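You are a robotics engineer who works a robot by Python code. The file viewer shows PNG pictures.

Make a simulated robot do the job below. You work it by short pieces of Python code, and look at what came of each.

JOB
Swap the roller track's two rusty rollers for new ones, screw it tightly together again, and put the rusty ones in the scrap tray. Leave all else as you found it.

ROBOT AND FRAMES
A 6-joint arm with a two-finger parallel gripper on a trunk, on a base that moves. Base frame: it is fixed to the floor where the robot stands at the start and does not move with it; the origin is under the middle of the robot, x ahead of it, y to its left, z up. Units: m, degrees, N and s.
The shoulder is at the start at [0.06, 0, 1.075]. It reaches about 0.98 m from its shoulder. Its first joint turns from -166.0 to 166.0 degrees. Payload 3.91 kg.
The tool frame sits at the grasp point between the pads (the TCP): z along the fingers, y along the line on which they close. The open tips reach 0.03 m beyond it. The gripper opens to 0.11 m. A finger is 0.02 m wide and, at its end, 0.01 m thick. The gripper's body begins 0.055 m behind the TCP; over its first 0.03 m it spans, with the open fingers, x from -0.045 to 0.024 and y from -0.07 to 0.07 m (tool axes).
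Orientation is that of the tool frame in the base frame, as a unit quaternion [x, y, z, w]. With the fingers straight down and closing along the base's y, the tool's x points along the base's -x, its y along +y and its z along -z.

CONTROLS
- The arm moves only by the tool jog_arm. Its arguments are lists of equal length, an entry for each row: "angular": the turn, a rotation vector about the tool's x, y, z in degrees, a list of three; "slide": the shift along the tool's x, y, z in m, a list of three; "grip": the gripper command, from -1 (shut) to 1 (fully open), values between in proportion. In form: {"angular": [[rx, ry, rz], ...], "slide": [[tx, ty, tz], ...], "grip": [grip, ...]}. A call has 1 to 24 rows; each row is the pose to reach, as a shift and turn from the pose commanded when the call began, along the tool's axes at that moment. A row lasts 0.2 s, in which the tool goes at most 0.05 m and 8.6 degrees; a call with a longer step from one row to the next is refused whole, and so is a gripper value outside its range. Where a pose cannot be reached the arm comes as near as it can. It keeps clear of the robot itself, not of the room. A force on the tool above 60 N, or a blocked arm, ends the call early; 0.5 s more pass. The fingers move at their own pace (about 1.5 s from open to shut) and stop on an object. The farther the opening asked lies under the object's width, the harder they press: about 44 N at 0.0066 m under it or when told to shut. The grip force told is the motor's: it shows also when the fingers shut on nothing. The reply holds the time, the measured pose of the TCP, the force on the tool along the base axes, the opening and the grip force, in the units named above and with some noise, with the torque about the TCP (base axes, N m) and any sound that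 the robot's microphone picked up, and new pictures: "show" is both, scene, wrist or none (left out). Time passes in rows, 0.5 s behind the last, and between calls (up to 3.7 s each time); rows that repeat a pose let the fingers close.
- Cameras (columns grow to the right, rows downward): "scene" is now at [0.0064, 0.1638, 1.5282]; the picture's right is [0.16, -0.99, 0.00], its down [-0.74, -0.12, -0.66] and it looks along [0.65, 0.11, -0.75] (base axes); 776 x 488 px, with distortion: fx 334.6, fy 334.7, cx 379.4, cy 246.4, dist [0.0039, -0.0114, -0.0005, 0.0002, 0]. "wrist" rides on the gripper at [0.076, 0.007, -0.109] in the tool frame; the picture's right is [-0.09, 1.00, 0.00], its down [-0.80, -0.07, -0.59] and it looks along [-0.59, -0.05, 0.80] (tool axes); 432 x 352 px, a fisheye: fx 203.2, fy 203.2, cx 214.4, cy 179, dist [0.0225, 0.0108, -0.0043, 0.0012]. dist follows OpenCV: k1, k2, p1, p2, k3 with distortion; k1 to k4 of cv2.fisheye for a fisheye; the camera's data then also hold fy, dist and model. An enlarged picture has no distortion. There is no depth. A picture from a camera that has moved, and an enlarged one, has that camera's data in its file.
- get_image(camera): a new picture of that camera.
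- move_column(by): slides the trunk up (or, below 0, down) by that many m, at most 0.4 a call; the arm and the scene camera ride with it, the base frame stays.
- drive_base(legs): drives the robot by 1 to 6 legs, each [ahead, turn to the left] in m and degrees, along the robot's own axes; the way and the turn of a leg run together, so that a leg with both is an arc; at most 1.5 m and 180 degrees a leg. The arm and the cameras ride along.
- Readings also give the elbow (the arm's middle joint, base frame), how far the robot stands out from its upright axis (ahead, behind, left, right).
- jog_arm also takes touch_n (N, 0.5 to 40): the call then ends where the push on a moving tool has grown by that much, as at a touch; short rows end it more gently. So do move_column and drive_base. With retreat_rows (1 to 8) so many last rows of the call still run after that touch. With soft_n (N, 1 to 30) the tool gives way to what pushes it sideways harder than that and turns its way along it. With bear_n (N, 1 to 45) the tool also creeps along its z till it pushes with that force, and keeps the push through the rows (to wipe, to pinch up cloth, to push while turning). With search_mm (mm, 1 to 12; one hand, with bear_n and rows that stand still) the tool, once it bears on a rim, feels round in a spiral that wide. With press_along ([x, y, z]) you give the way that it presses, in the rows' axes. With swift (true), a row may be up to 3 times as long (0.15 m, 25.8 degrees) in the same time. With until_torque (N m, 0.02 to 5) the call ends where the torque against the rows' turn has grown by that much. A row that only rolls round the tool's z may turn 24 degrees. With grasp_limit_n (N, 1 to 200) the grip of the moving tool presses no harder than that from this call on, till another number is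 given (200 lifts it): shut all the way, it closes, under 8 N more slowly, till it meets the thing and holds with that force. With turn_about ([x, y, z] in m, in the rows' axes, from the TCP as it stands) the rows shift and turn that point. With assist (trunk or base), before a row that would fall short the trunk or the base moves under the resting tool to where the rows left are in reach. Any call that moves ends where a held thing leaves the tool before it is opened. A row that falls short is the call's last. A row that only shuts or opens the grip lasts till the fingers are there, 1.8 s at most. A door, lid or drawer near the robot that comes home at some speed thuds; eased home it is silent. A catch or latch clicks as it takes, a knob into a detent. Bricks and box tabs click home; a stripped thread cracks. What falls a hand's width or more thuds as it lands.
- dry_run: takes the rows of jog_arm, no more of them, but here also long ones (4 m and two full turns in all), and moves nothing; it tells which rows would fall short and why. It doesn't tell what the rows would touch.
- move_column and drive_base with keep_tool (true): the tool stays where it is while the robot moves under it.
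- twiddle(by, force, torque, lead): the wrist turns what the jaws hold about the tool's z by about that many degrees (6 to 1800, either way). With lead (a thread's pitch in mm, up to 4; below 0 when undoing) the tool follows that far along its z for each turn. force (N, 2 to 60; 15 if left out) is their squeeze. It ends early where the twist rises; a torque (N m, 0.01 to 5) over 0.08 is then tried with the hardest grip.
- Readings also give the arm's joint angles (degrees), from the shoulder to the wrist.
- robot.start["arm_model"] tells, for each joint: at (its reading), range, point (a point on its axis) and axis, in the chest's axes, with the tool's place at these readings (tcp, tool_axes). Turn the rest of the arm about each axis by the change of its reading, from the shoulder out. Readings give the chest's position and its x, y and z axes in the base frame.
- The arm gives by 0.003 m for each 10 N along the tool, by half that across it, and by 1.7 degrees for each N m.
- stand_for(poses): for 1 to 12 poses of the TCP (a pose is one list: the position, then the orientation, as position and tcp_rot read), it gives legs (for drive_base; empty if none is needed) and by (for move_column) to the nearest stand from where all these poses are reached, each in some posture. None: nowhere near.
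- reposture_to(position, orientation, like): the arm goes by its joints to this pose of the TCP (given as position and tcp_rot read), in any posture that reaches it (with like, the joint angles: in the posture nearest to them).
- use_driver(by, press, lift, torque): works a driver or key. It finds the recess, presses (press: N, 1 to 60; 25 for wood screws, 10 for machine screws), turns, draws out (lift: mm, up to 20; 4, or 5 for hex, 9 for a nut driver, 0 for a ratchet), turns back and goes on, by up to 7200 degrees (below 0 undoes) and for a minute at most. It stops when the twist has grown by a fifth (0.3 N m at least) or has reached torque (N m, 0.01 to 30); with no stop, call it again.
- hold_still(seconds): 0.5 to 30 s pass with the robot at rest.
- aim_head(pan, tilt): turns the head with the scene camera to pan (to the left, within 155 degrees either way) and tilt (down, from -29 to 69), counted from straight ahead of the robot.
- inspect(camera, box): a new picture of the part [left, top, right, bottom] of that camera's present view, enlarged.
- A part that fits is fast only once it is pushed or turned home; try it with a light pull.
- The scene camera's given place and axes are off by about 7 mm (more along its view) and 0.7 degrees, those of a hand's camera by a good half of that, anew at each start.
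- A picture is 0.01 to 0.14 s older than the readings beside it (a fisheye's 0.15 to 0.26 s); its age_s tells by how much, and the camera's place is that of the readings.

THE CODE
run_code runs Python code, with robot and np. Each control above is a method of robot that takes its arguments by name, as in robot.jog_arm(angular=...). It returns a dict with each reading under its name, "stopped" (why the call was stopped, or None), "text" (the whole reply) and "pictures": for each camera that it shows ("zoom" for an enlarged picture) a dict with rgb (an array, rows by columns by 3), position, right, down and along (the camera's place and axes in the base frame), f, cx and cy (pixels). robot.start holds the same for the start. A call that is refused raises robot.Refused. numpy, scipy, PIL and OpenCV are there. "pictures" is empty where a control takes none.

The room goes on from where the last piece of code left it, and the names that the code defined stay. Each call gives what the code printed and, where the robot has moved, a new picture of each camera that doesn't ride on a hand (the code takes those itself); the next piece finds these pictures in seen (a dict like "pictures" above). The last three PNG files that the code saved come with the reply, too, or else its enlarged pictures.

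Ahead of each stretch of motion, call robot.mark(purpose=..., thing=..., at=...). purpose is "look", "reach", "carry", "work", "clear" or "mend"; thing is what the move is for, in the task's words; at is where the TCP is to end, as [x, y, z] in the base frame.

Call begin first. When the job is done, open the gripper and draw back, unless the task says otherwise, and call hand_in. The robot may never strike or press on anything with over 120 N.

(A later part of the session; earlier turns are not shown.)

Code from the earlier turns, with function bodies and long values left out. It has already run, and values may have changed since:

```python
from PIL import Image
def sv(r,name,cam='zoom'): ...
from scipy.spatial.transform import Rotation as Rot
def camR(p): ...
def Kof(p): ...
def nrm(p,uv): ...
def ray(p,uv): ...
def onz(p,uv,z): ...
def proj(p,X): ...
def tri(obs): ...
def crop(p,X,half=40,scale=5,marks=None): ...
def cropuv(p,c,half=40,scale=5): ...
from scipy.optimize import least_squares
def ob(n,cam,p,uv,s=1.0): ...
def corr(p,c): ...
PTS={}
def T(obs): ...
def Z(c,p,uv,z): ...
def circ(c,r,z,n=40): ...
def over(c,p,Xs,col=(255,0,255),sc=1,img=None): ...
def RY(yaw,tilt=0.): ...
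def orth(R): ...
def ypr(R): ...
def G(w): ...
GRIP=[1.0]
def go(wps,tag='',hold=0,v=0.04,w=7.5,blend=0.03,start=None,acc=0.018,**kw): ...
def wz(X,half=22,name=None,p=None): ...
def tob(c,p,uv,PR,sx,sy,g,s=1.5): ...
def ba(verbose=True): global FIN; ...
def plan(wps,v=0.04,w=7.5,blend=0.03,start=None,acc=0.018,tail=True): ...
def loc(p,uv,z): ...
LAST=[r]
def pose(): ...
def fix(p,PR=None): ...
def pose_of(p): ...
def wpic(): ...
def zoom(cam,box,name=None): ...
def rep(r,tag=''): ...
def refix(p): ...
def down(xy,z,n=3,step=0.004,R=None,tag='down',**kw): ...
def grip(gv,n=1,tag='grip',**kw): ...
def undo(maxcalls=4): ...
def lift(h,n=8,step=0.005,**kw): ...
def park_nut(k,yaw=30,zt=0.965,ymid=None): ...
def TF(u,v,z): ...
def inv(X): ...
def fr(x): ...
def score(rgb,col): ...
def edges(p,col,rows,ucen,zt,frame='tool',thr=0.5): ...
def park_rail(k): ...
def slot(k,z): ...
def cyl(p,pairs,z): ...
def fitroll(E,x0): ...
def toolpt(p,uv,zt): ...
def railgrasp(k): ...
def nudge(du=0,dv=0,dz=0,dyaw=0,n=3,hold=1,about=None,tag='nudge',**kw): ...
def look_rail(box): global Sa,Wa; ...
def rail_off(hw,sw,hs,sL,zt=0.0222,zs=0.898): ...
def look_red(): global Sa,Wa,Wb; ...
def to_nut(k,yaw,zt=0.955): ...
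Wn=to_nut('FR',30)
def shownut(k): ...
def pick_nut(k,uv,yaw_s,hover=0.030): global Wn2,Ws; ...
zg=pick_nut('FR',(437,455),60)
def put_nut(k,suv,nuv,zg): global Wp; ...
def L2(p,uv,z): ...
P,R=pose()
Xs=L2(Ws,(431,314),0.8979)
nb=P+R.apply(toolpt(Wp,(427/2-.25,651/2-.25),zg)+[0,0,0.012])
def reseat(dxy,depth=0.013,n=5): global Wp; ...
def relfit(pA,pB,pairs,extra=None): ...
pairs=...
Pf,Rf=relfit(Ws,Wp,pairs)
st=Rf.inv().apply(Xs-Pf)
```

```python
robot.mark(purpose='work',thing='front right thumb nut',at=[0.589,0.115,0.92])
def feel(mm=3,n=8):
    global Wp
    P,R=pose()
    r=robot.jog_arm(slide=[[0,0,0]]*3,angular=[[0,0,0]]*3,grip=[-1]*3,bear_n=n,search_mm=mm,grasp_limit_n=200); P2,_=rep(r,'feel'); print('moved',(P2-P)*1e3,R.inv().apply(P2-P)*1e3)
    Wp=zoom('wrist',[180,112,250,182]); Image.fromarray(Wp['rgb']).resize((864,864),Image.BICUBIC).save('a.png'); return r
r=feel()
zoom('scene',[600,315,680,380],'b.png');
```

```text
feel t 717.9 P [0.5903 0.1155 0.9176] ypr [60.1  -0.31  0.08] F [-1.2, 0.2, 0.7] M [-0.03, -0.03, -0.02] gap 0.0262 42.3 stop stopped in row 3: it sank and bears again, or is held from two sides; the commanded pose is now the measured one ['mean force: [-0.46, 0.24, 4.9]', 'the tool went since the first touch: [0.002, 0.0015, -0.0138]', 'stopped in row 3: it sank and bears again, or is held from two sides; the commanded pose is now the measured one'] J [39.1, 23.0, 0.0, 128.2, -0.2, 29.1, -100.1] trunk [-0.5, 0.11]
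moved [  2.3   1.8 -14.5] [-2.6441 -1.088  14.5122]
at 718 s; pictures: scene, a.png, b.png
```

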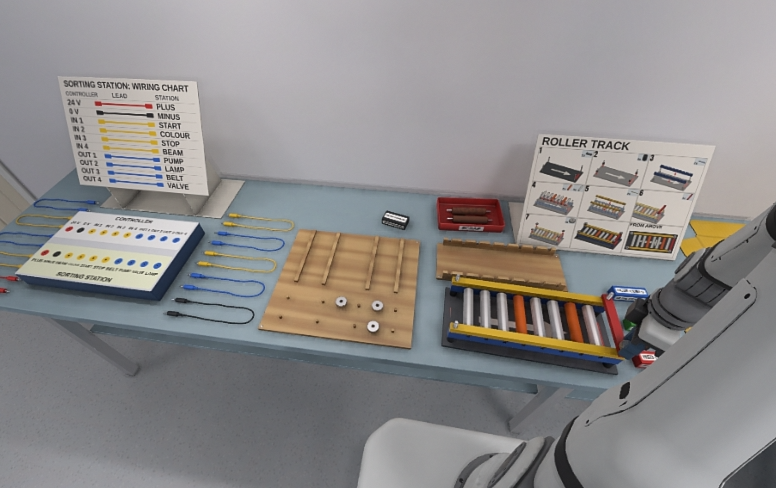

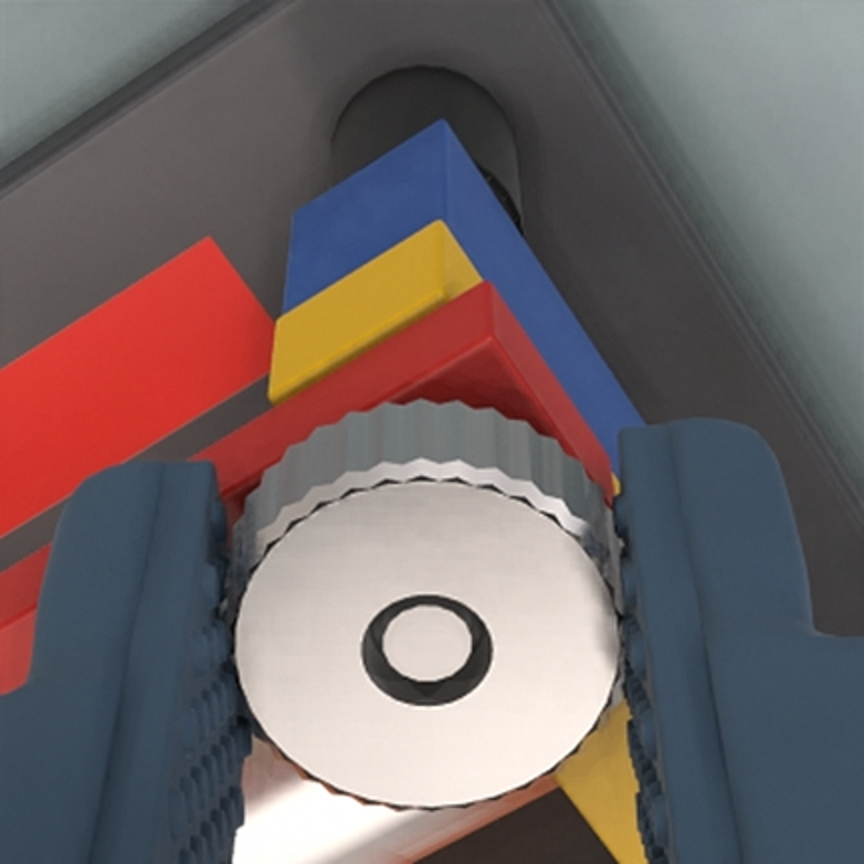

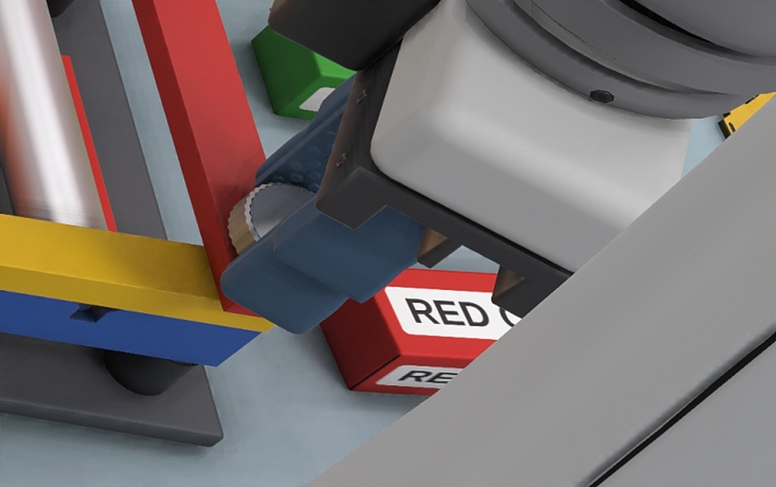

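```python
robot.mark(purpose='work',thing='front right thumb nut',at=[0.590,0.1155,0.912])
r=robot.twiddle(by=1800,force=20,torque=0.25,lead=1.5); rep(r)
Wp=zoom('wrist',[180,112,250,182]); Image.fromarray(Wp['rgb']).resize((864,864),Image.BICUBIC).save('a.png')
zoom('scene',[600,315,680,380],'b.png');
```

```text
t 777.7 P [0.5894 0.1134 0.9142] ypr [169.79   0.09   1.03] F [0.1, -1.1, 0.6] M [0.01, 0.02, -0.01] gap 0.0418 0.2 stop None ['mean force: [-0.17, -0.18, 0.0]', 'fingers rolled: 1150.0', 'strokes: 7'] J [39.7, 23.6, 0.0, 128.1, 1.7, 28.9, 147.8] trunk [-0.5, 0.11]
at 778 s; pictures: scene, a.png, b.png
```

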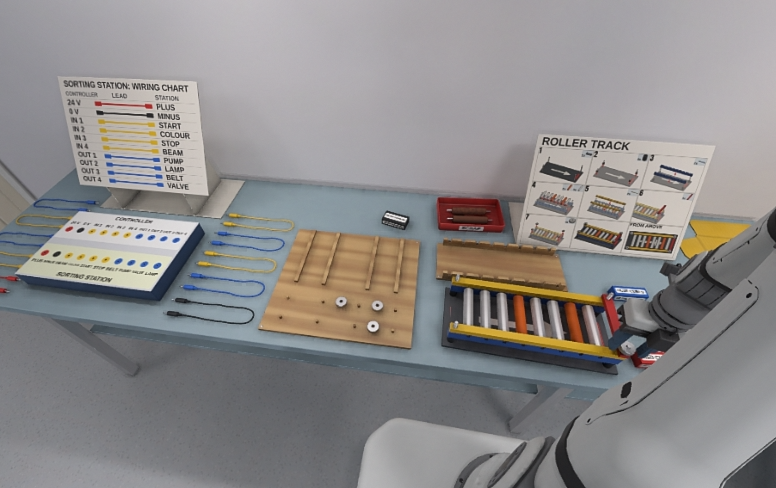

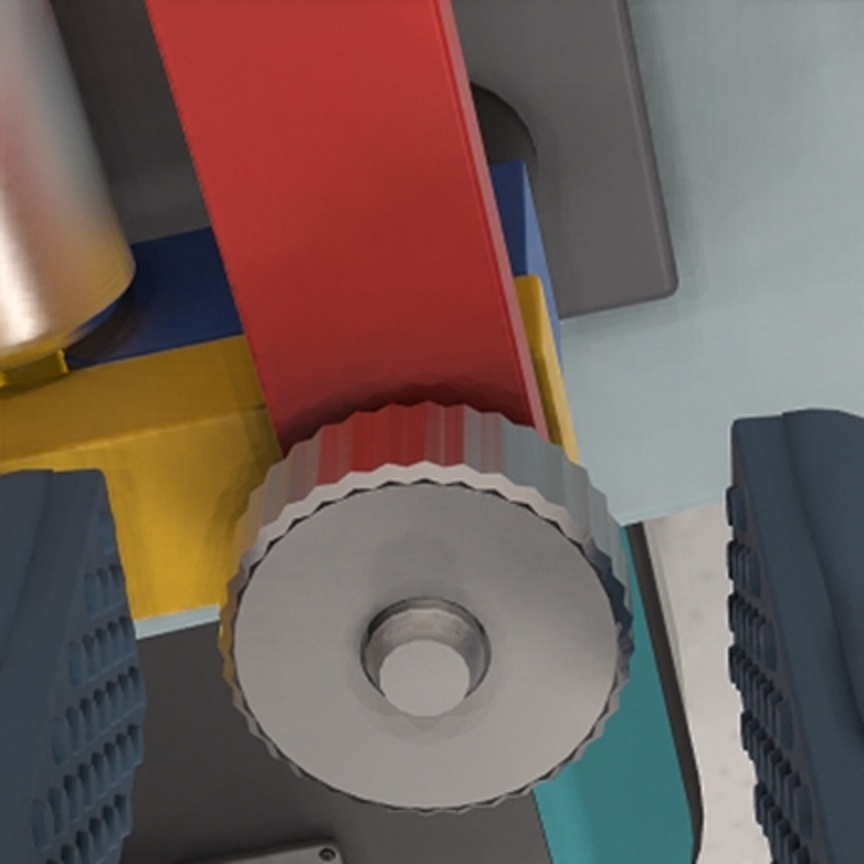

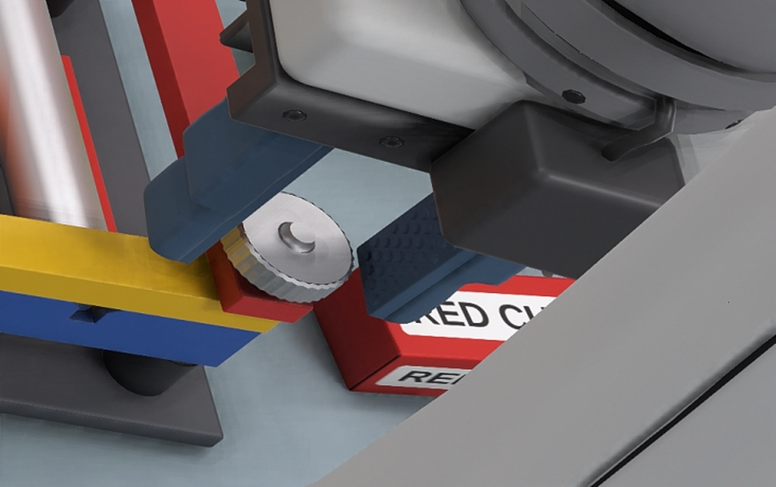

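```python
r=robot.twiddle(by=900,force=20,torque=0.25,lead=1.5); rep(r)
Wp=zoom('wrist',[180,112,250,182]); Image.fromarray(Wp['rgb']).resize((864,864),Image.BICUBIC).save('a.png')
zoom('scene',[600,315,680,380],'b.png');
```

```text
t 815.0 P [0.5889 0.1153 0.9114] ypr [-158.68    0.34    0.65] F [-1.3, -0.2, -0.5] M [0.02, 0.01, 0.0] gap 0.0411 0.0 stop the twist at the wrist rose to the torque asked for ['mean force: [0.01, -0.1, 0.12]', 'fingers rolled: 326.0', 'strokes: 4', 'stopped: the twist at the wrist rose to the torque asked for'] J [39.6, 23.8, 0.0, 128.4, 1.6, 28.0, 116.6] trunk [-0.5, 0.11]
at 815 s; pictures: scene, a.png, b.png
```

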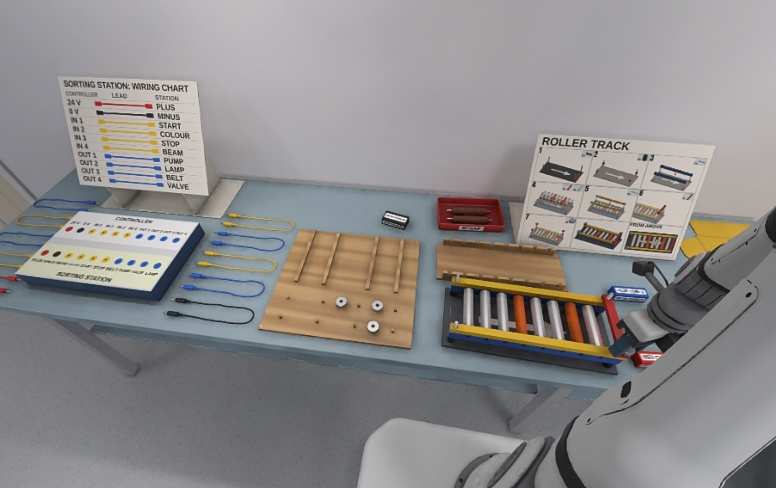

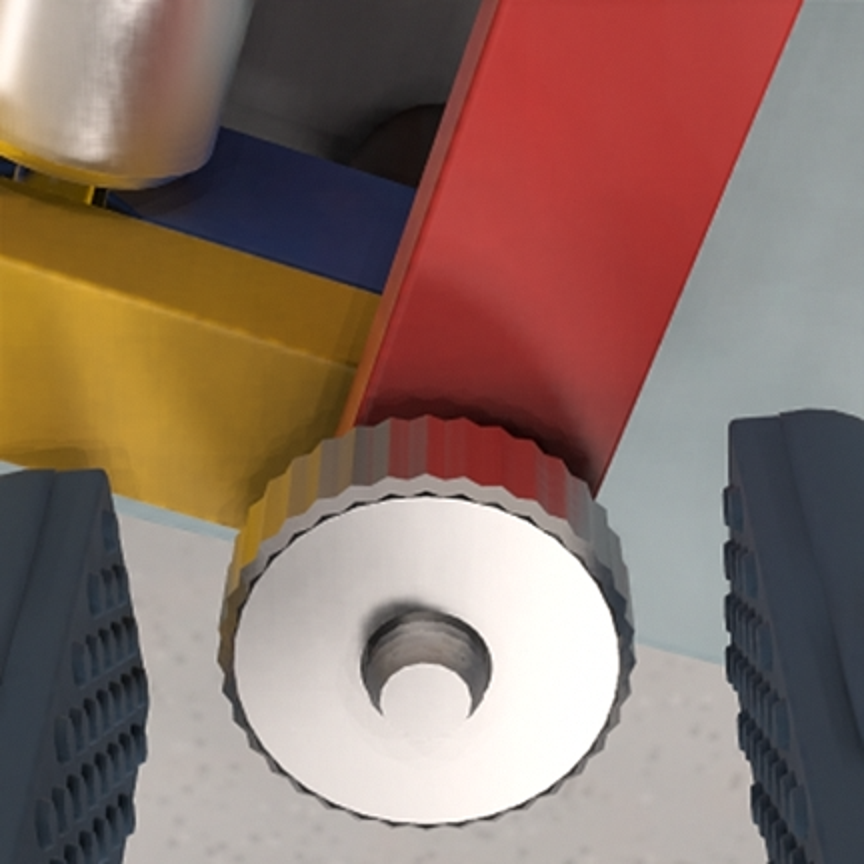

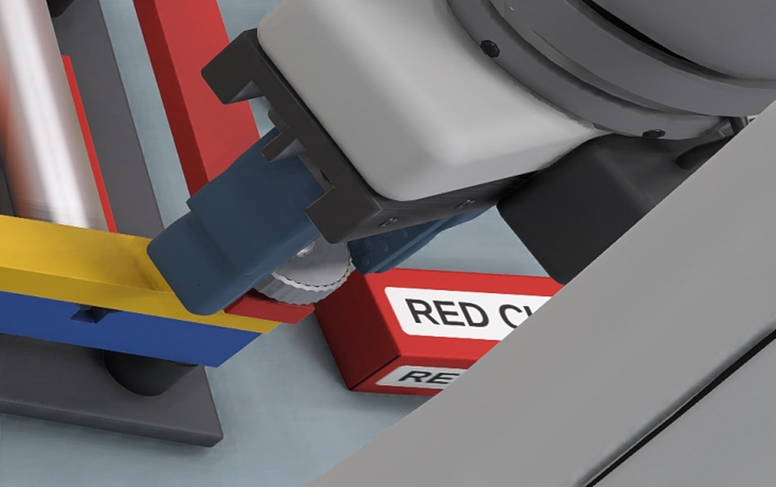

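```python
GRIP[0]=G(0.042); WT={'FR':Wp}
Wn=to_nut('BR',-60); shownut('BR')
zoom('scene',[600,315,680,380],'b.png');
```

```text
to nut BR(20) t 819.2 P [0.6563 0.7098 0.8635] ypr [-60.1   -0.1    0.06] F [0.0, -0.6, 0.3] M [0.02, 0.02, 0.02] gap 0.0411 0.1 stop None [] J [-43.0, 38.4, 0.0, 110.6, 0.2, 31.1, 101.8] trunk [-0.5, 0.11]
at 819 s; pictures: scene, a.png, b.png
```

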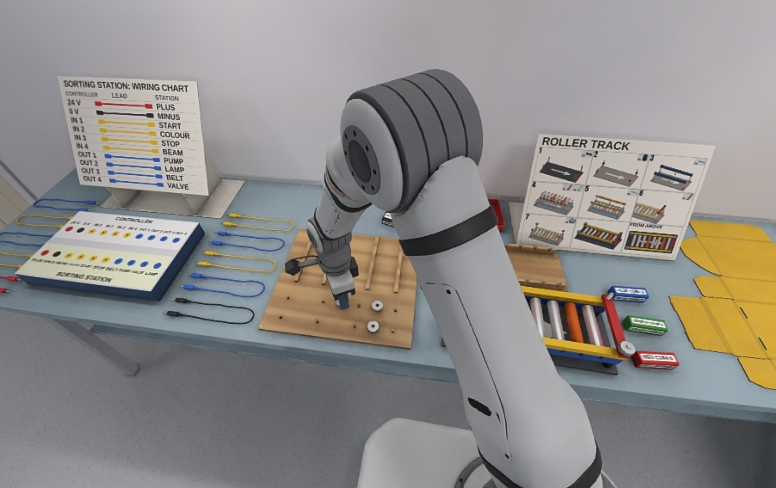

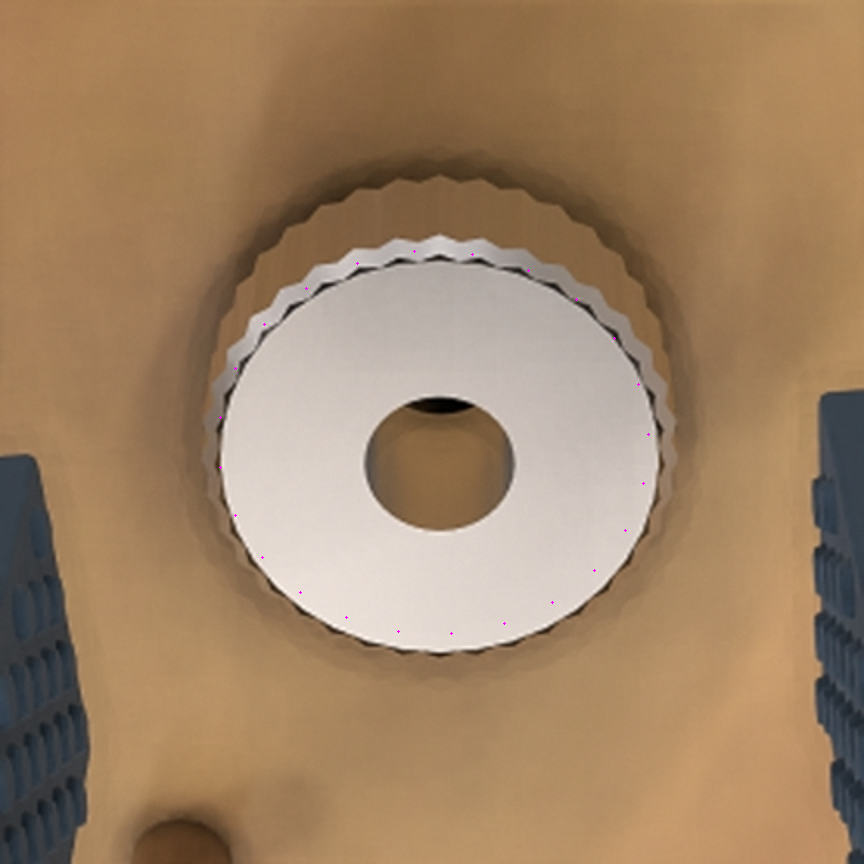

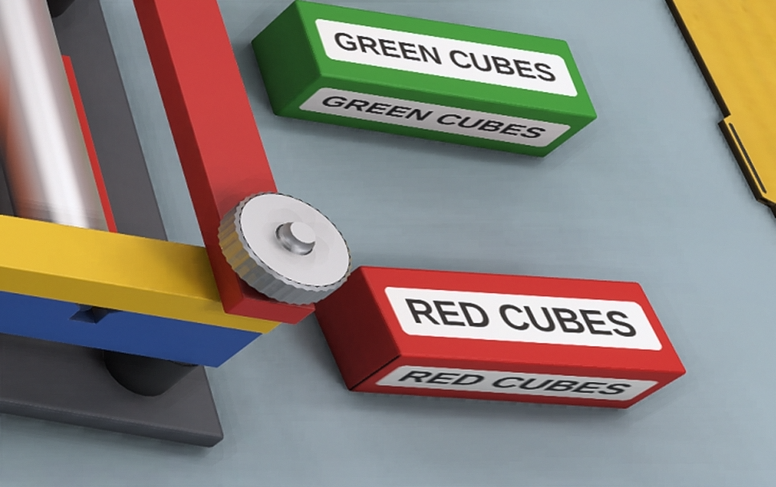

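```python
zg=pick_nut('BR',(440,463),40,hover=0.027); print(zg)
```

```text
nut [0.6565 0.7095 0.8195] [-0.0004  0.0001  0.044 ]
at nut(4) t 820.8 P [0.6557 0.7103 0.8401] ypr [-60.1    0.06   0.1 ] F [0.1, 1.2, 0.6] M [-0.04, -0.05, 0.0] gap 0.0372 0.1 stop None [] J [-43.0, 41.1, 0.0, 110.3, 0.3, 28.6, 101.7] trunk [-0.5, 0.11]
grip t 821.9 P [0.6557 0.7099 0.8399] ypr [-60.1   -0.1    0.06] F [0.7, -0.3, -0.1] M [-0.01, 0.01, 0.02] gap 0.0263 16.9 stop None ['mean force: [0.03, -0.22, 0.2]'] J [-43.0, 41.1, 0.0, 110.3, 0.3, 28.6, 101.7] trunk [-0.5, 0.11]
to stud BR(22) t 826.4 P [0.7138 0.1115 0.9591] ypr [39.88  0.08 -0.22] F [0.1, 0.3, -1.3] M [0.04, -0.04, -0.02] gap 0.0263 17.5 stop None [] J [30.2, 28.6, 0.0, 108.4, -0.3, 42.8, -71.0] trunk [-0.5, 0.11]
0.020399999999999974
at 826 s; pictures: scene, a.png
```

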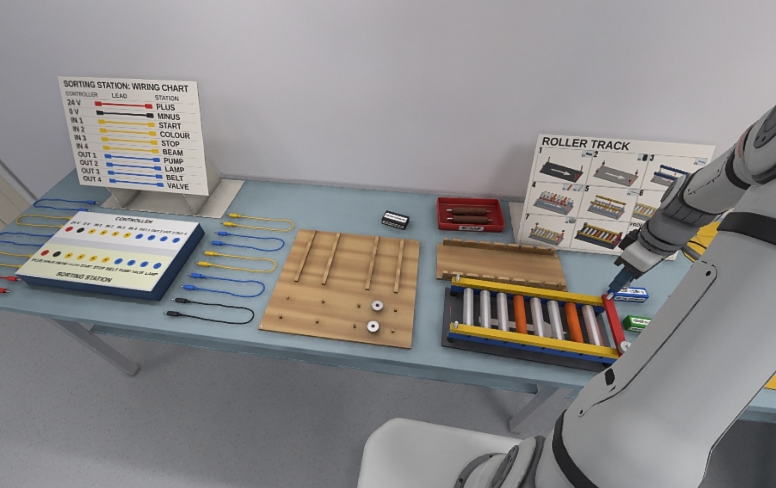

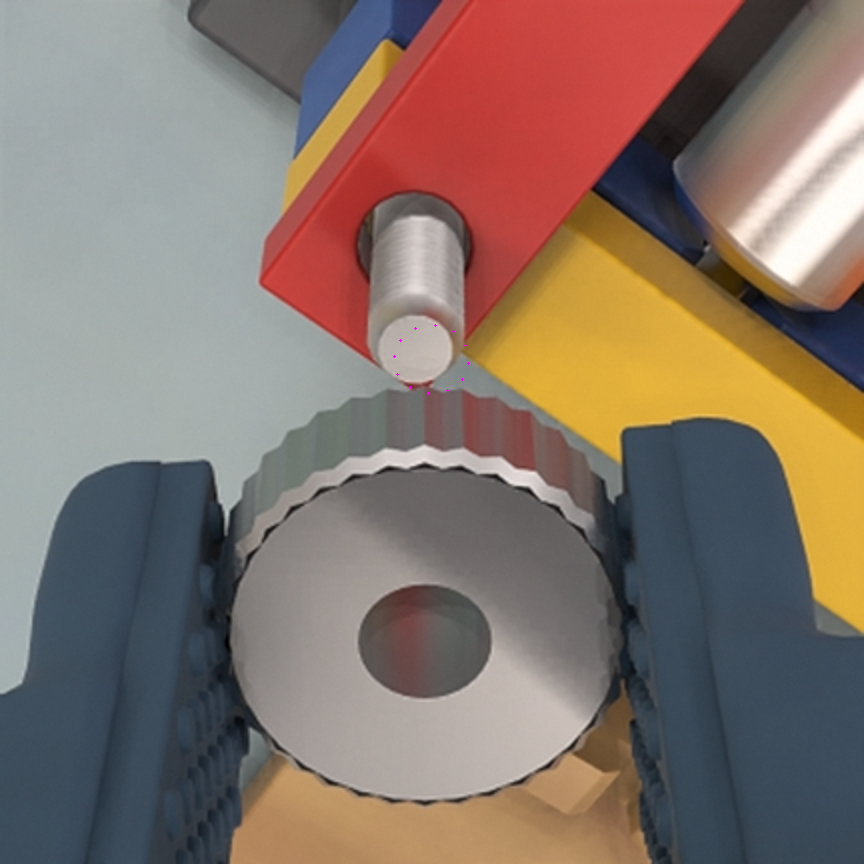

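```python
def put_nut(k,suv,nuv,zg,wv=0.7):
    global Wp
    P,R=pose(); S=PTS[k]
    X=L2(Ws,suv,S[2]); nt=toolpt(Ws,(nuv[0]/2-.25,nuv[1]/2-.25),zg); nb=nt+[0,0,0.012]
    Xa=wv*X+(1-wv)*S; T_=Xa-R.apply(nb); print('stud',X,'PTS',S,'nut tool',nt,'shift',(T_-P)*1e3)
    z1=T_[2]+0.004; z2=T_[2]-0.017
    zs=list(np.linspace(P[2],z1,6)[1:])+list(np.linspace(z1,z2,8)[1:])
    sl=[R.inv().apply(np.r_[(T_[:2]-P[:2])*min(1,(i+1)/3),z-P[2]]).tolist() for i,z in enumerate(zs)]
    r=robot.jog_arm(slide=sl,angular=[[0,0,0]]*len(sl),grip=[-1]*len(sl),touch_n=5,grasp_limit_n=200); P2,_=rep(r,'put')
    sunk=T_[2]-P2[2]; print('sunk past tip mm',sunk*1e3)
    Wp=zoom('wrist',[180,112,250,182]); Image.fromarray(Wp['rgb']).resize((864,864),Image.BICUBIC).save('a.png')
    if sunk<0.009:
        Image.fromarray(Wp['rgb']).resize((864,864),Image.BICUBIC).save('b.png')
        robot.mark(purpose='work',thing='thumb nut',at=(S+[0,0,0.02]).tolist()); feel()
put_nut('BR',(415,350),(425,641),0.0197)
```

```text
stud [0.7132 0.1098 0.8979] PTS [0.7131 0.1113 0.8979] nut tool [0.0002 0.     0.0197] shift [ -0.5021  -0.9977 -29.5089]
put t 828.6 P [0.7147 0.1102 0.9302] ypr [40.35  0.08 -0.22] F [0.3, 1.1, 0.8] M [0.02, 0.0, 0.01] gap 0.026 42.2 stop stopped in row 9: the force on the tool changed by as much as was asked; the commanded pose now lies on the row's line, as far along as the tool got ["stopped in row 9: the force on the tool changed by as much as was asked; the commanded pose now lies on the row's line, as far along as the tool got"] J [30.3, 31.4, 0.0, 109.1, -0.3, 39.3, -71.5] trunk [-0.5, 0.11]
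sunk past tip mm -0.6089107213816947
feel t 834.1 P [0.7153 0.1116 0.915 ] ypr [40.39 -0.29  0.14] F [-1.3, 0.0, 0.9] M [-0.04, 0.0, 0.0] gap 0.026 41.7 stop stopped in row 3: it sank and bears again, or is held from two sides; the commanded pose is now the measured one ['mean force: [-0.18, -0.15, 5.57]', 'the tool went since the first touch: [0.0006, 0.0022, -0.014]', 'stopped in row 3: it sank and bears again, or is held from two sides; the commanded pose is now the measured one'] J [30.1, 33.0, 0.0, 109.2, -0.2, 38.1, -71.4] trunk [-0.5, 0.11]
moved [  0.6   1.4 -15.2] [-1.3846  0.7356 15.1955]
at 834 s; pictures: scene, b.png, a.png
```

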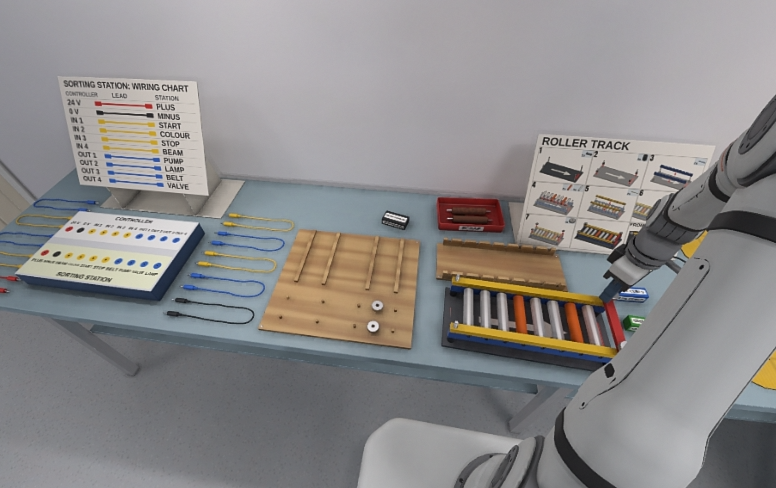

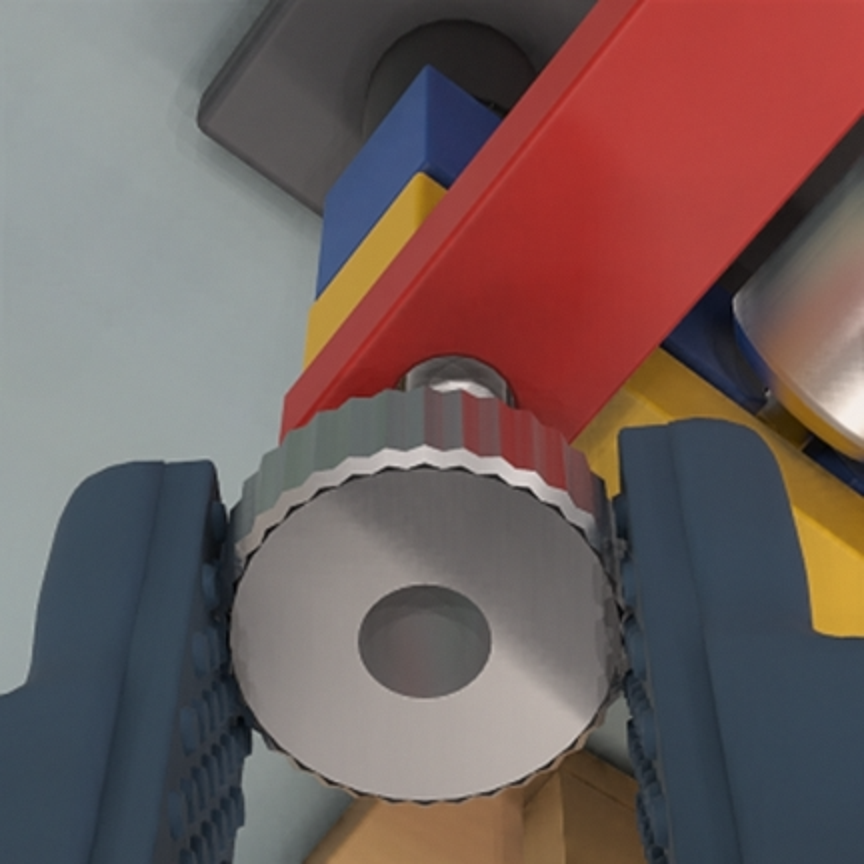

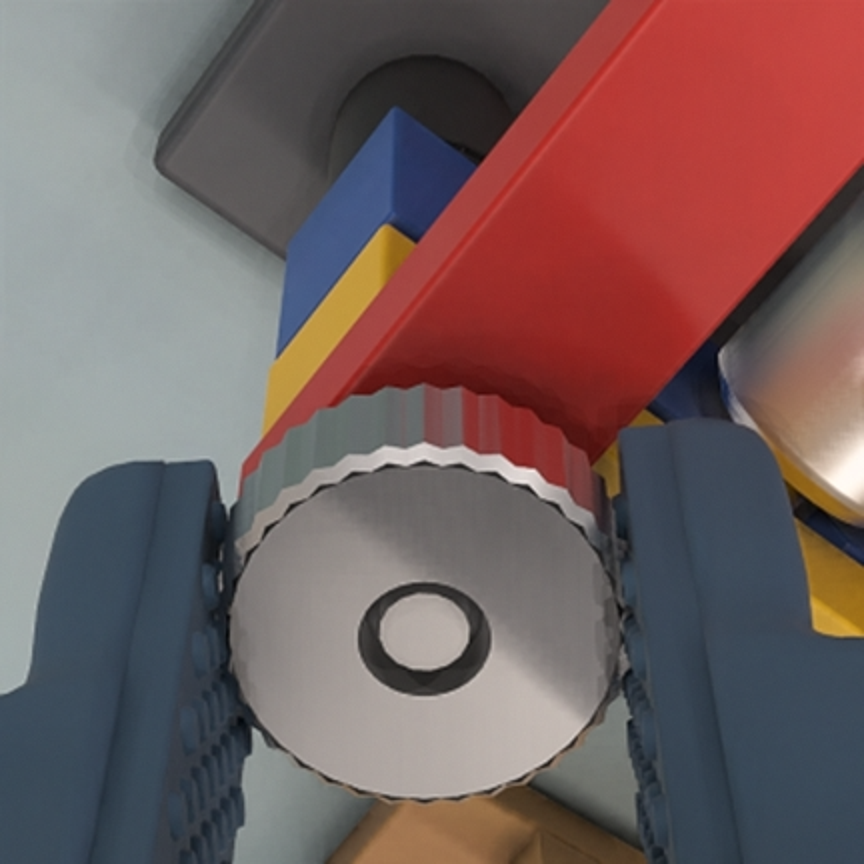

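```python
def tighten(k,lead1=1.3):
    global Wp
    S=PTS[k]; robot.mark(purpose='work',thing='thumb nut',at=(S+[0,0,0.014]).tolist()); tot=0
    for i in range(3):
        P,R=pose(); left=max(0.3,(1480-tot)/360); zmin=S[2]+0.0142
        lead=lead1 if i==0 else float(np.clip((P[2]-zmin)*1e3/left,0.5,1.5))
        r=robot.twiddle(by=1800 if i==0 else 900,force=20,torque=0.25,lead=lead); rep(r,'lead %.2f'%lead); tot+=r['fingers rolled']
        if r['stopped'] or tot>1900: break
    print('total',tot)
    Wp=zoom('wrist',[180,112,250,182]); WT[k]=Wp; Image.fromarray(Wp['rgb']).resize((864,864),Image.BICUBIC).save('a.png'); GRIP[0]=G(0.042)
tighten('BR')
```

```text
lead 1.30 t 893.8 P [0.7121 0.1099 0.9104] ypr [179.88  -0.11   0.69] F [-0.2, 0.8, -0.2] M [-0.04, -0.01, -0.01] gap 0.0415 0.0 stop None ['mean force: [-0.19, 0.02, -0.32]', 'fingers rolled: 1120.0', 'strokes: 7'] J [30.6, 33.4, 0.0, 109.3, 0.9, 37.7, 147.6] trunk [-0.5, 0.11]
lead 0.50 t 944.5 P [0.7128 0.1111 0.9096] ypr [-13.78   0.08   0.68] F [-0.4, -0.4, -0.3] M [0.01, -0.01, -0.02] gap 0.0621 0.1 stop the twist at the wrist rose to the torque asked for ['mean force: [0.04, 0.0, 0.21]', 'fingers rolled: 364.0', 'strokes: 5', 'stopped: the twist at the wrist rose to the torque asked for'] J [30.6, 33.6, 0.0, 109.4, 0.9, 37.3, -18.6] trunk [-0.5, 0.11]
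total 1484.0
at 945 s; pictures: scene, a.png
```

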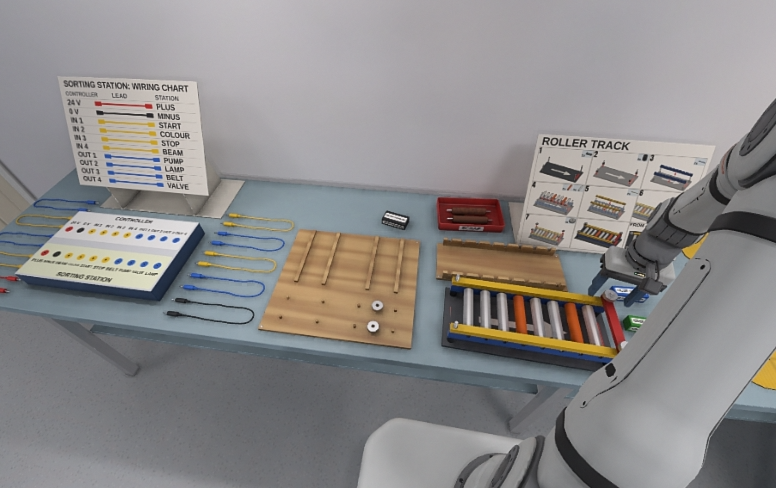

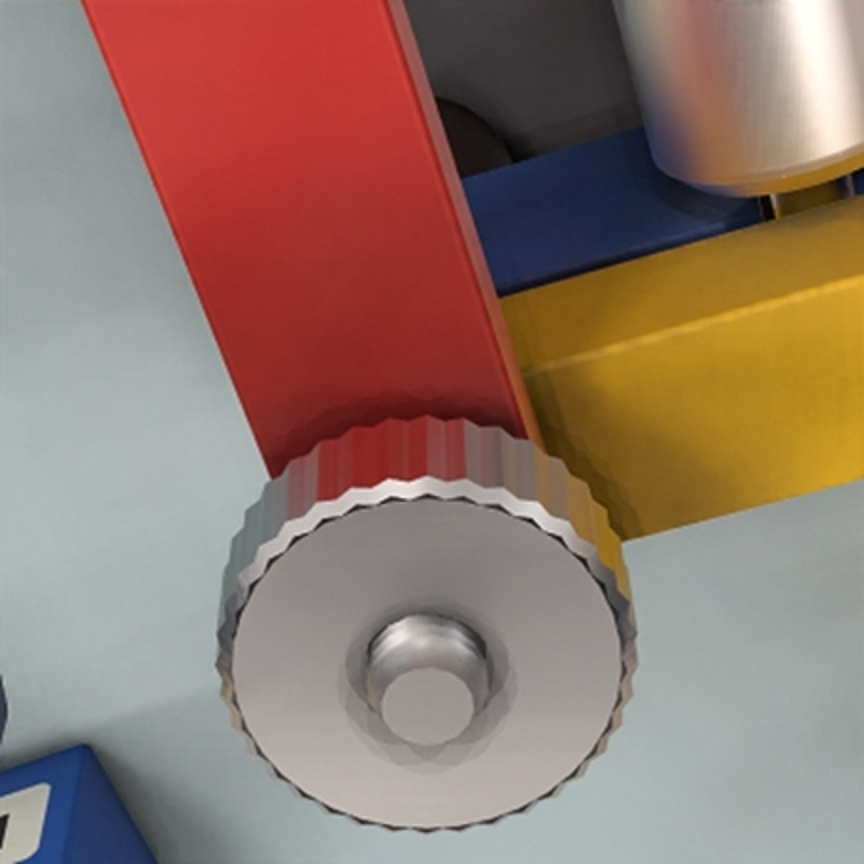

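```python
P,R=pose()
r=robot.jog_arm(slide=[[0,0,-0.0025]]*2,angular=[[0,0,0]]*2,grip=[G(0.045),-1]); GRIP[0]=-1; rep(r,'grip')
y0=ypr(pose()[1])[0]
r=robot.jog_arm(slide=[[0,0,0]]*16,angular=[[0,0,1.0*(i+1)] for i in range(16)],grip=[-1]*16,until_torque=0.25); rep(r,'try'); print('turned',y0-ypr(pose()[1])[0])
Wp=zoom('wrist',[180,112,250,182]); Image.fromarray(Wp['rgb']).resize((864,864),Image.BICUBIC).save('a.png')
```

```text
grip t 945.4 P [0.7145 0.1106 0.9123] ypr [-13.78   0.08   0.68] F [-0.3, -0.8, 1.5] M [0.0, 0.03, 0.01] gap 0.0262 44.0 stop None [] J [30.6, 33.3, 0.0, 109.2, 0.8, 37.7, -18.5] trunk [-0.5, 0.11]
try t 946.5 P [0.7145 0.1106 0.9123] ypr [-15.4    0.3    0.54] F [0.5, 0.1, 0.9] M [-0.04, -0.04, -0.04] gap 0.0261 43.7 stop stopped in row 3: the torque grew by the amount asked; the commanded pose is now the measured one ['stopped in row 3: the torque grew by the amount asked; the commanded pose is now the measured one'] J [30.6, 33.3, 0.0, 109.3, 0.9, 37.6, -17.0] trunk [-0.5, 0.11]
turned 1.620000000000001
at 947 s; pictures: scene, a.png
```

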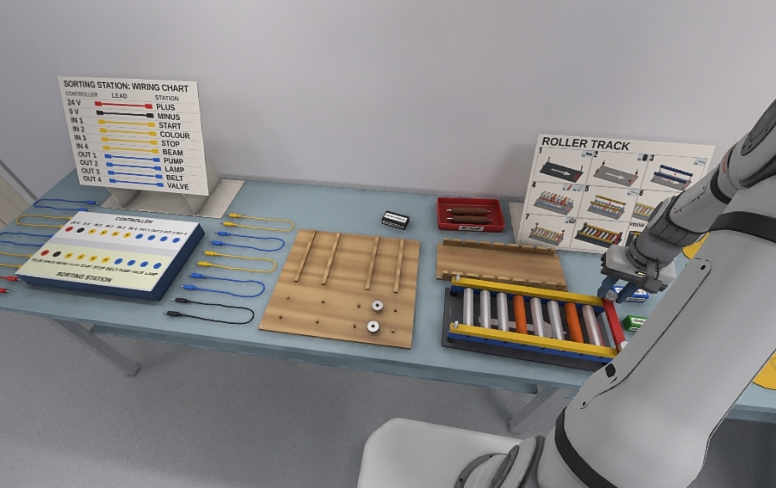

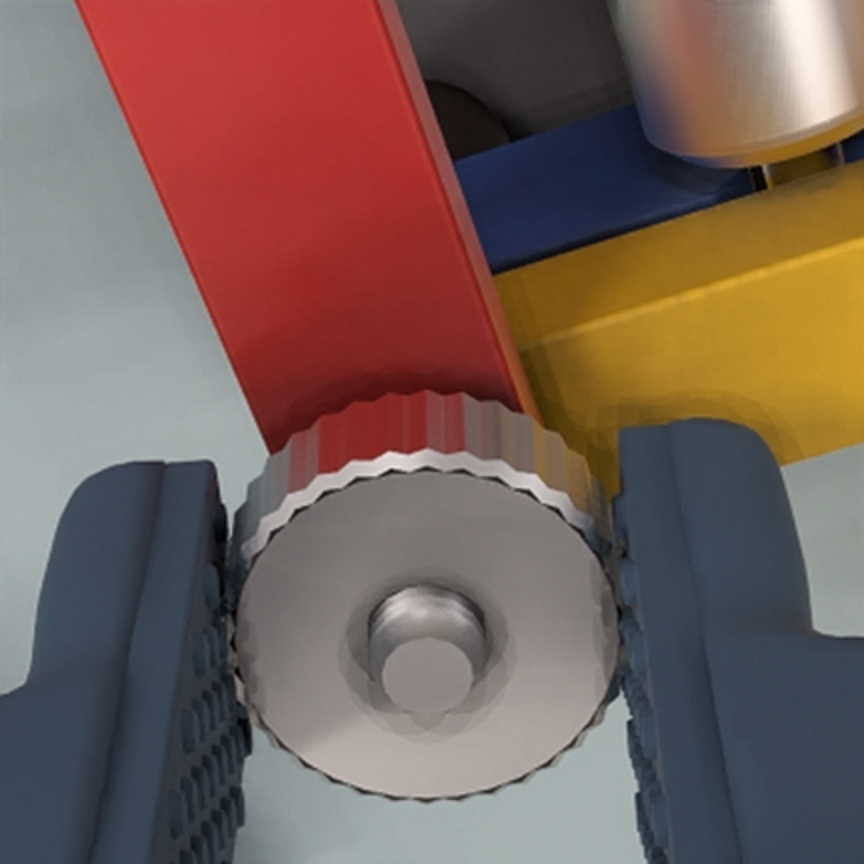

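```python
robot.mark(purpose='clear',thing='back right thumb nut',at=[0.713,0.111,0.955])
grip(G(0.042))
Wn=to_nut('BL',35); shownut('BL')
```

```text
grip t 947.1 P [0.7145 0.1106 0.912 ] ypr [-14.93   0.17   0.44] F [0.9, 0.4, -0.7] M [0.0, -0.02, 0.02] gap 0.0422 0.0 stop None ['mean force: [-0.53, 0.28, 0.44]'] J [30.6, 33.3, 0.0, 109.3, 0.8, 37.6, -17.5] trunk [-0.5, 0.11]
to nut BL(18) t 950.8 P [0.6573 0.623  0.8654] ypr [34.66 -0.18  0.18] F [-0.2, 0.1, -0.1] M [-0.02, -0.01, 0.03] gap 0.0422 0.1 stop None [] J [-34.6, 33.9, 0.0, 120.3, 0.7, 25.9, -2.0] trunk [-0.5, 0.11]
at 951 s; pictures: scene, a.png
```

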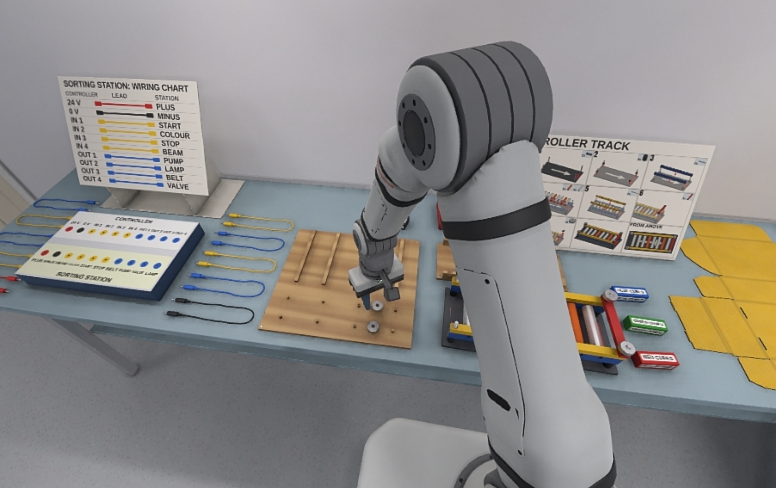

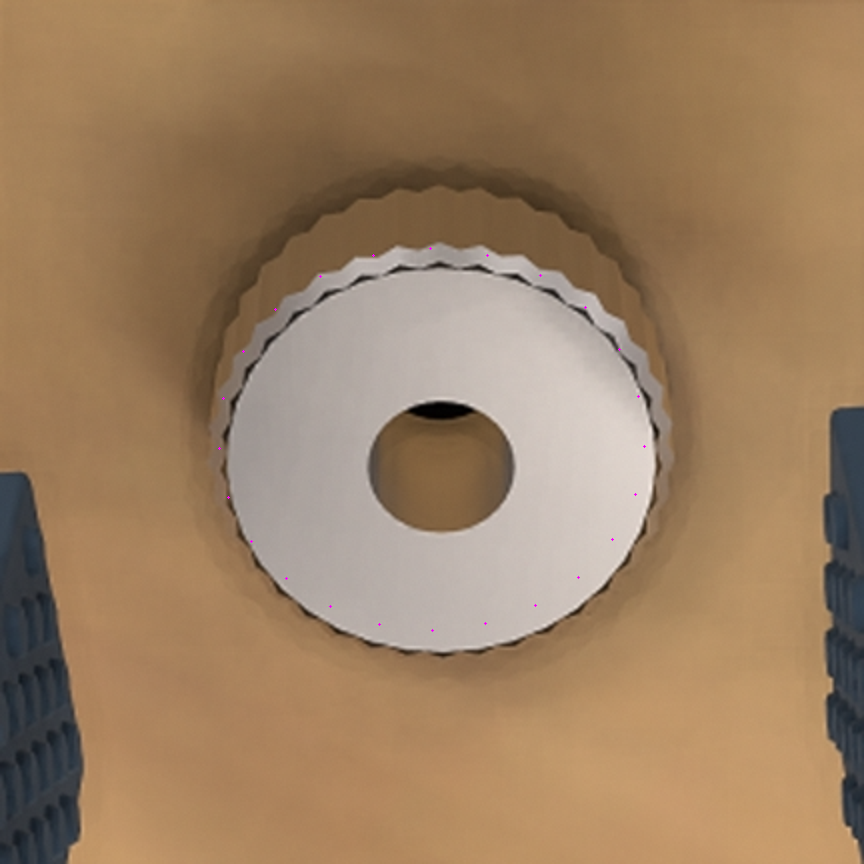

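```python
def pick_nut(k,uv,yaw_s,hover=0.028):
    global Ws
    P,R=pose(); X,l=loc(Wn,(uv[0]/2-.25,uv[1]/2-.25),0.8195); print('nut',X,l)
    go([(np.r_[X[:2],0.8418],R,G(0.037))],'at nut',acc=0.012)
    grip(-1,grasp_limit_n=20); assert 0.025<LAST[0]['finger_gap']<0.029
    P,R=pose(); S=PTS[k]; zg=P[2]-0.8195
    robot.mark(purpose='carry',thing='thumb nut',at=(S+[0,0,0.022]).tolist())
    zh=S[2]+0.034+hover
    mid=np.r_[P[0]+(S[0]-P[0])*0.9,P[1]+(S[1]-P[1])*0.9,zh+0.012]
    go([(P+[0,0,0.02],None,None),(np.r_[P[0],P[1]-0.01,zh-0.005],None,None),(mid,RY(yaw_s),None),(np.r_[S[:2],zh],None,None)],'to stud '+k,v=0.04,w=8,hold=1)
    Ws=zoom('wrist',[180,112,250,182])
    Image.fromarray(over('w',Ws,circ(S,0.003,S[2],12),sc=2)).save('a.png')
    return zg
zg=pick_nut('BL',(442,466),75); print(zg)
```

```text
nut [0.6576 0.6236 0.8195] [-0.0006  0.0001  0.0459]
at nut(4) t 951.9 P [0.6582 0.6234 0.8422] ypr [34.66 -0.18  0.18] F [0.3, 0.5, 0.1] M [0.04, 0.01, 0.02] gap 0.0369 0.1 stop None [] J [-34.4, 36.9, 0.0, 120.0, 0.8, 23.2, -2.2] trunk [-0.5, 0.11]
grip t 953.0 P [0.6582 0.6227 0.8404] ypr [34.66 -0.18  0.18] F [0.1, -1.0, 0.6] M [-0.01, 0.0, 0.02] gap 0.027 17.2 stop None ['mean force: [0.0, -0.05, 0.18]'] J [-34.5, 37.0, 0.0, 120.0, 0.8, 23.1, -2.2] trunk [-0.5, 0.11]
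to stud BL(13) t 955.8 P [0.724  0.4414 0.9511] ypr [75.37  0.09  0.07] F [0.2, -0.9, -0.5] M [0.03, -0.05, -0.01] gap 0.027 17.0 stop None [] J [-9.7, 23.1, 0.0, 119.6, 0.1, 37.3, -66.8] trunk [-0.5, 0.11]
0.02090000000000003
at 956 s; pictures: scene, a.png
```

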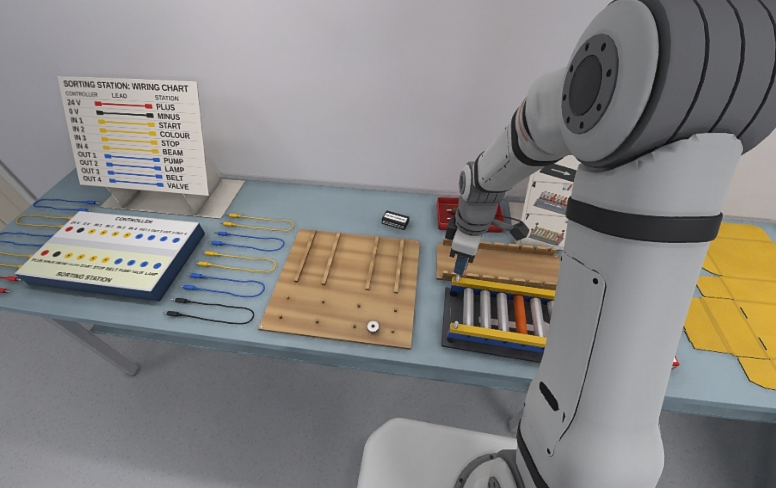

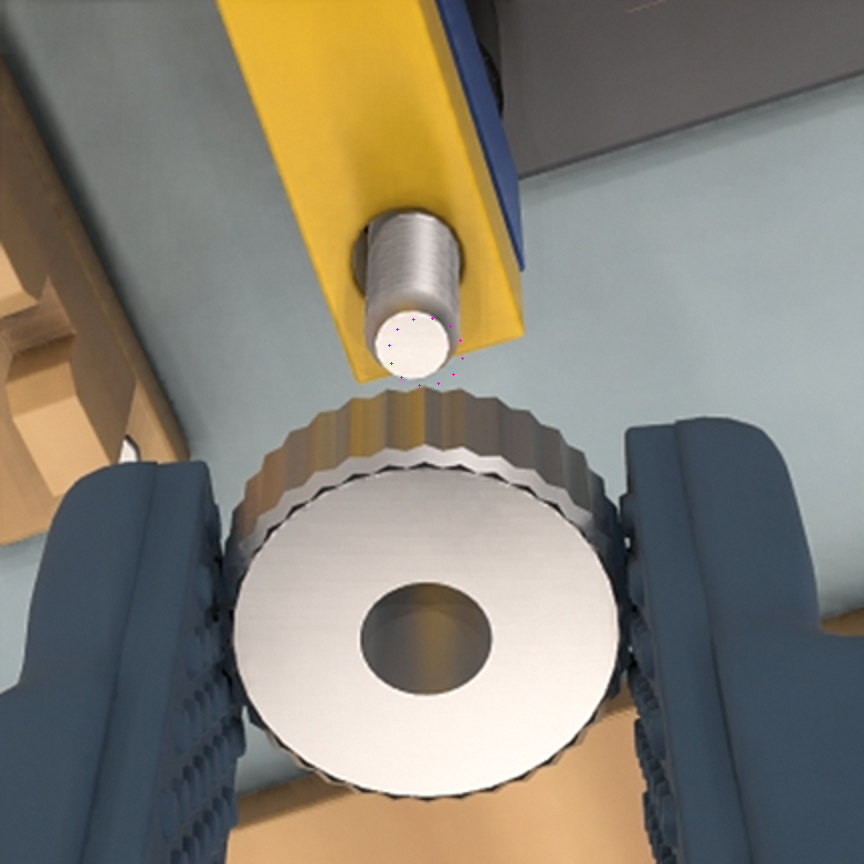

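```python
def put_nut(k,suv,nuv,zg,wv=0.8,bias=(0,0.001,0)):
    global Wp
    P,R=pose(); S=PTS[k]
    X=L2(Ws,suv,S[2]); nt=toolpt(Ws,(nuv[0]/2-.25,nuv[1]/2-.25),zg); nb=nt+[0,0,0.012]
    Xa=wv*X+(1-wv)*S+np.array(bias); T_=Xa-R.apply(nb); print('stud',X,'PTS',S,'nut tool',nt,'shift',(T_-P)*1e3)
    z1=T_[2]+0.004; z2=T_[2]-0.018
    zs=list(np.linspace(P[2],z1,6)[1:])+list(np.linspace(z1,z2,8)[1:])
    sl=[R.inv().apply(np.r_[(T_[:2]-P[:2])*min(1,(i+1)/3),z-P[2]]).tolist() for i,z in enumerate(zs)]
    r=robot.jog_arm(slide=sl,angular=[[0,0,0]]*len(sl),grip=[-1]*len(sl),touch_n=5,grasp_limit_n=200); P2,_=rep(r,'put')
    sunk=T_[2]-P2[2]; print('sunk past tip mm',sunk*1e3)
    Wp=zoom('wrist',[180,112,250,182]); Image.fromarray(Wp['rgb']).resize((864,864),Image.BICUBIC).save('a.png')
    if sunk<0.009:
        Image.fromarray(Wp['rgb']).resize((864,864),Image.BICUBIC).save('b.png')
        robot.mark(purpose='work',thing='thumb nut',at=(S+[0,0,0.02]).tolist()); feel()
put_nut('BL',(412,344),(426,638),0.0208)
```

```text
stud [0.7247 0.44   0.8883] PTS [0.7239 0.441  0.8883] nut tool [-0.0002  0.0001  0.0208] shift [  0.4729  -0.4685 -30.0401]
put t 958.8 P [0.7242 0.4421 0.9083] ypr [75.37 -0.07  0.09] F [-0.9, -0.5, -2.0] M [0.02, 0.0, -0.03] gap 0.0267 41.9 stop stopped in row 12: the force on the tool changed by as much as was asked; the commanded pose now lies on the row's line, as far along as the tool got ["stopped in row 12: the force on the tool changed by as much as was asked; the commanded pose now lies on the row's line, as far along as the tool got"] J [-9.8, 28.2, 0.0, 120.6, 0.1, 31.3, -66.8] trunk [-0.5, 0.11]
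sunk past tip mm 12.759879693223342
at 959 s; pictures: scene, a.png
```

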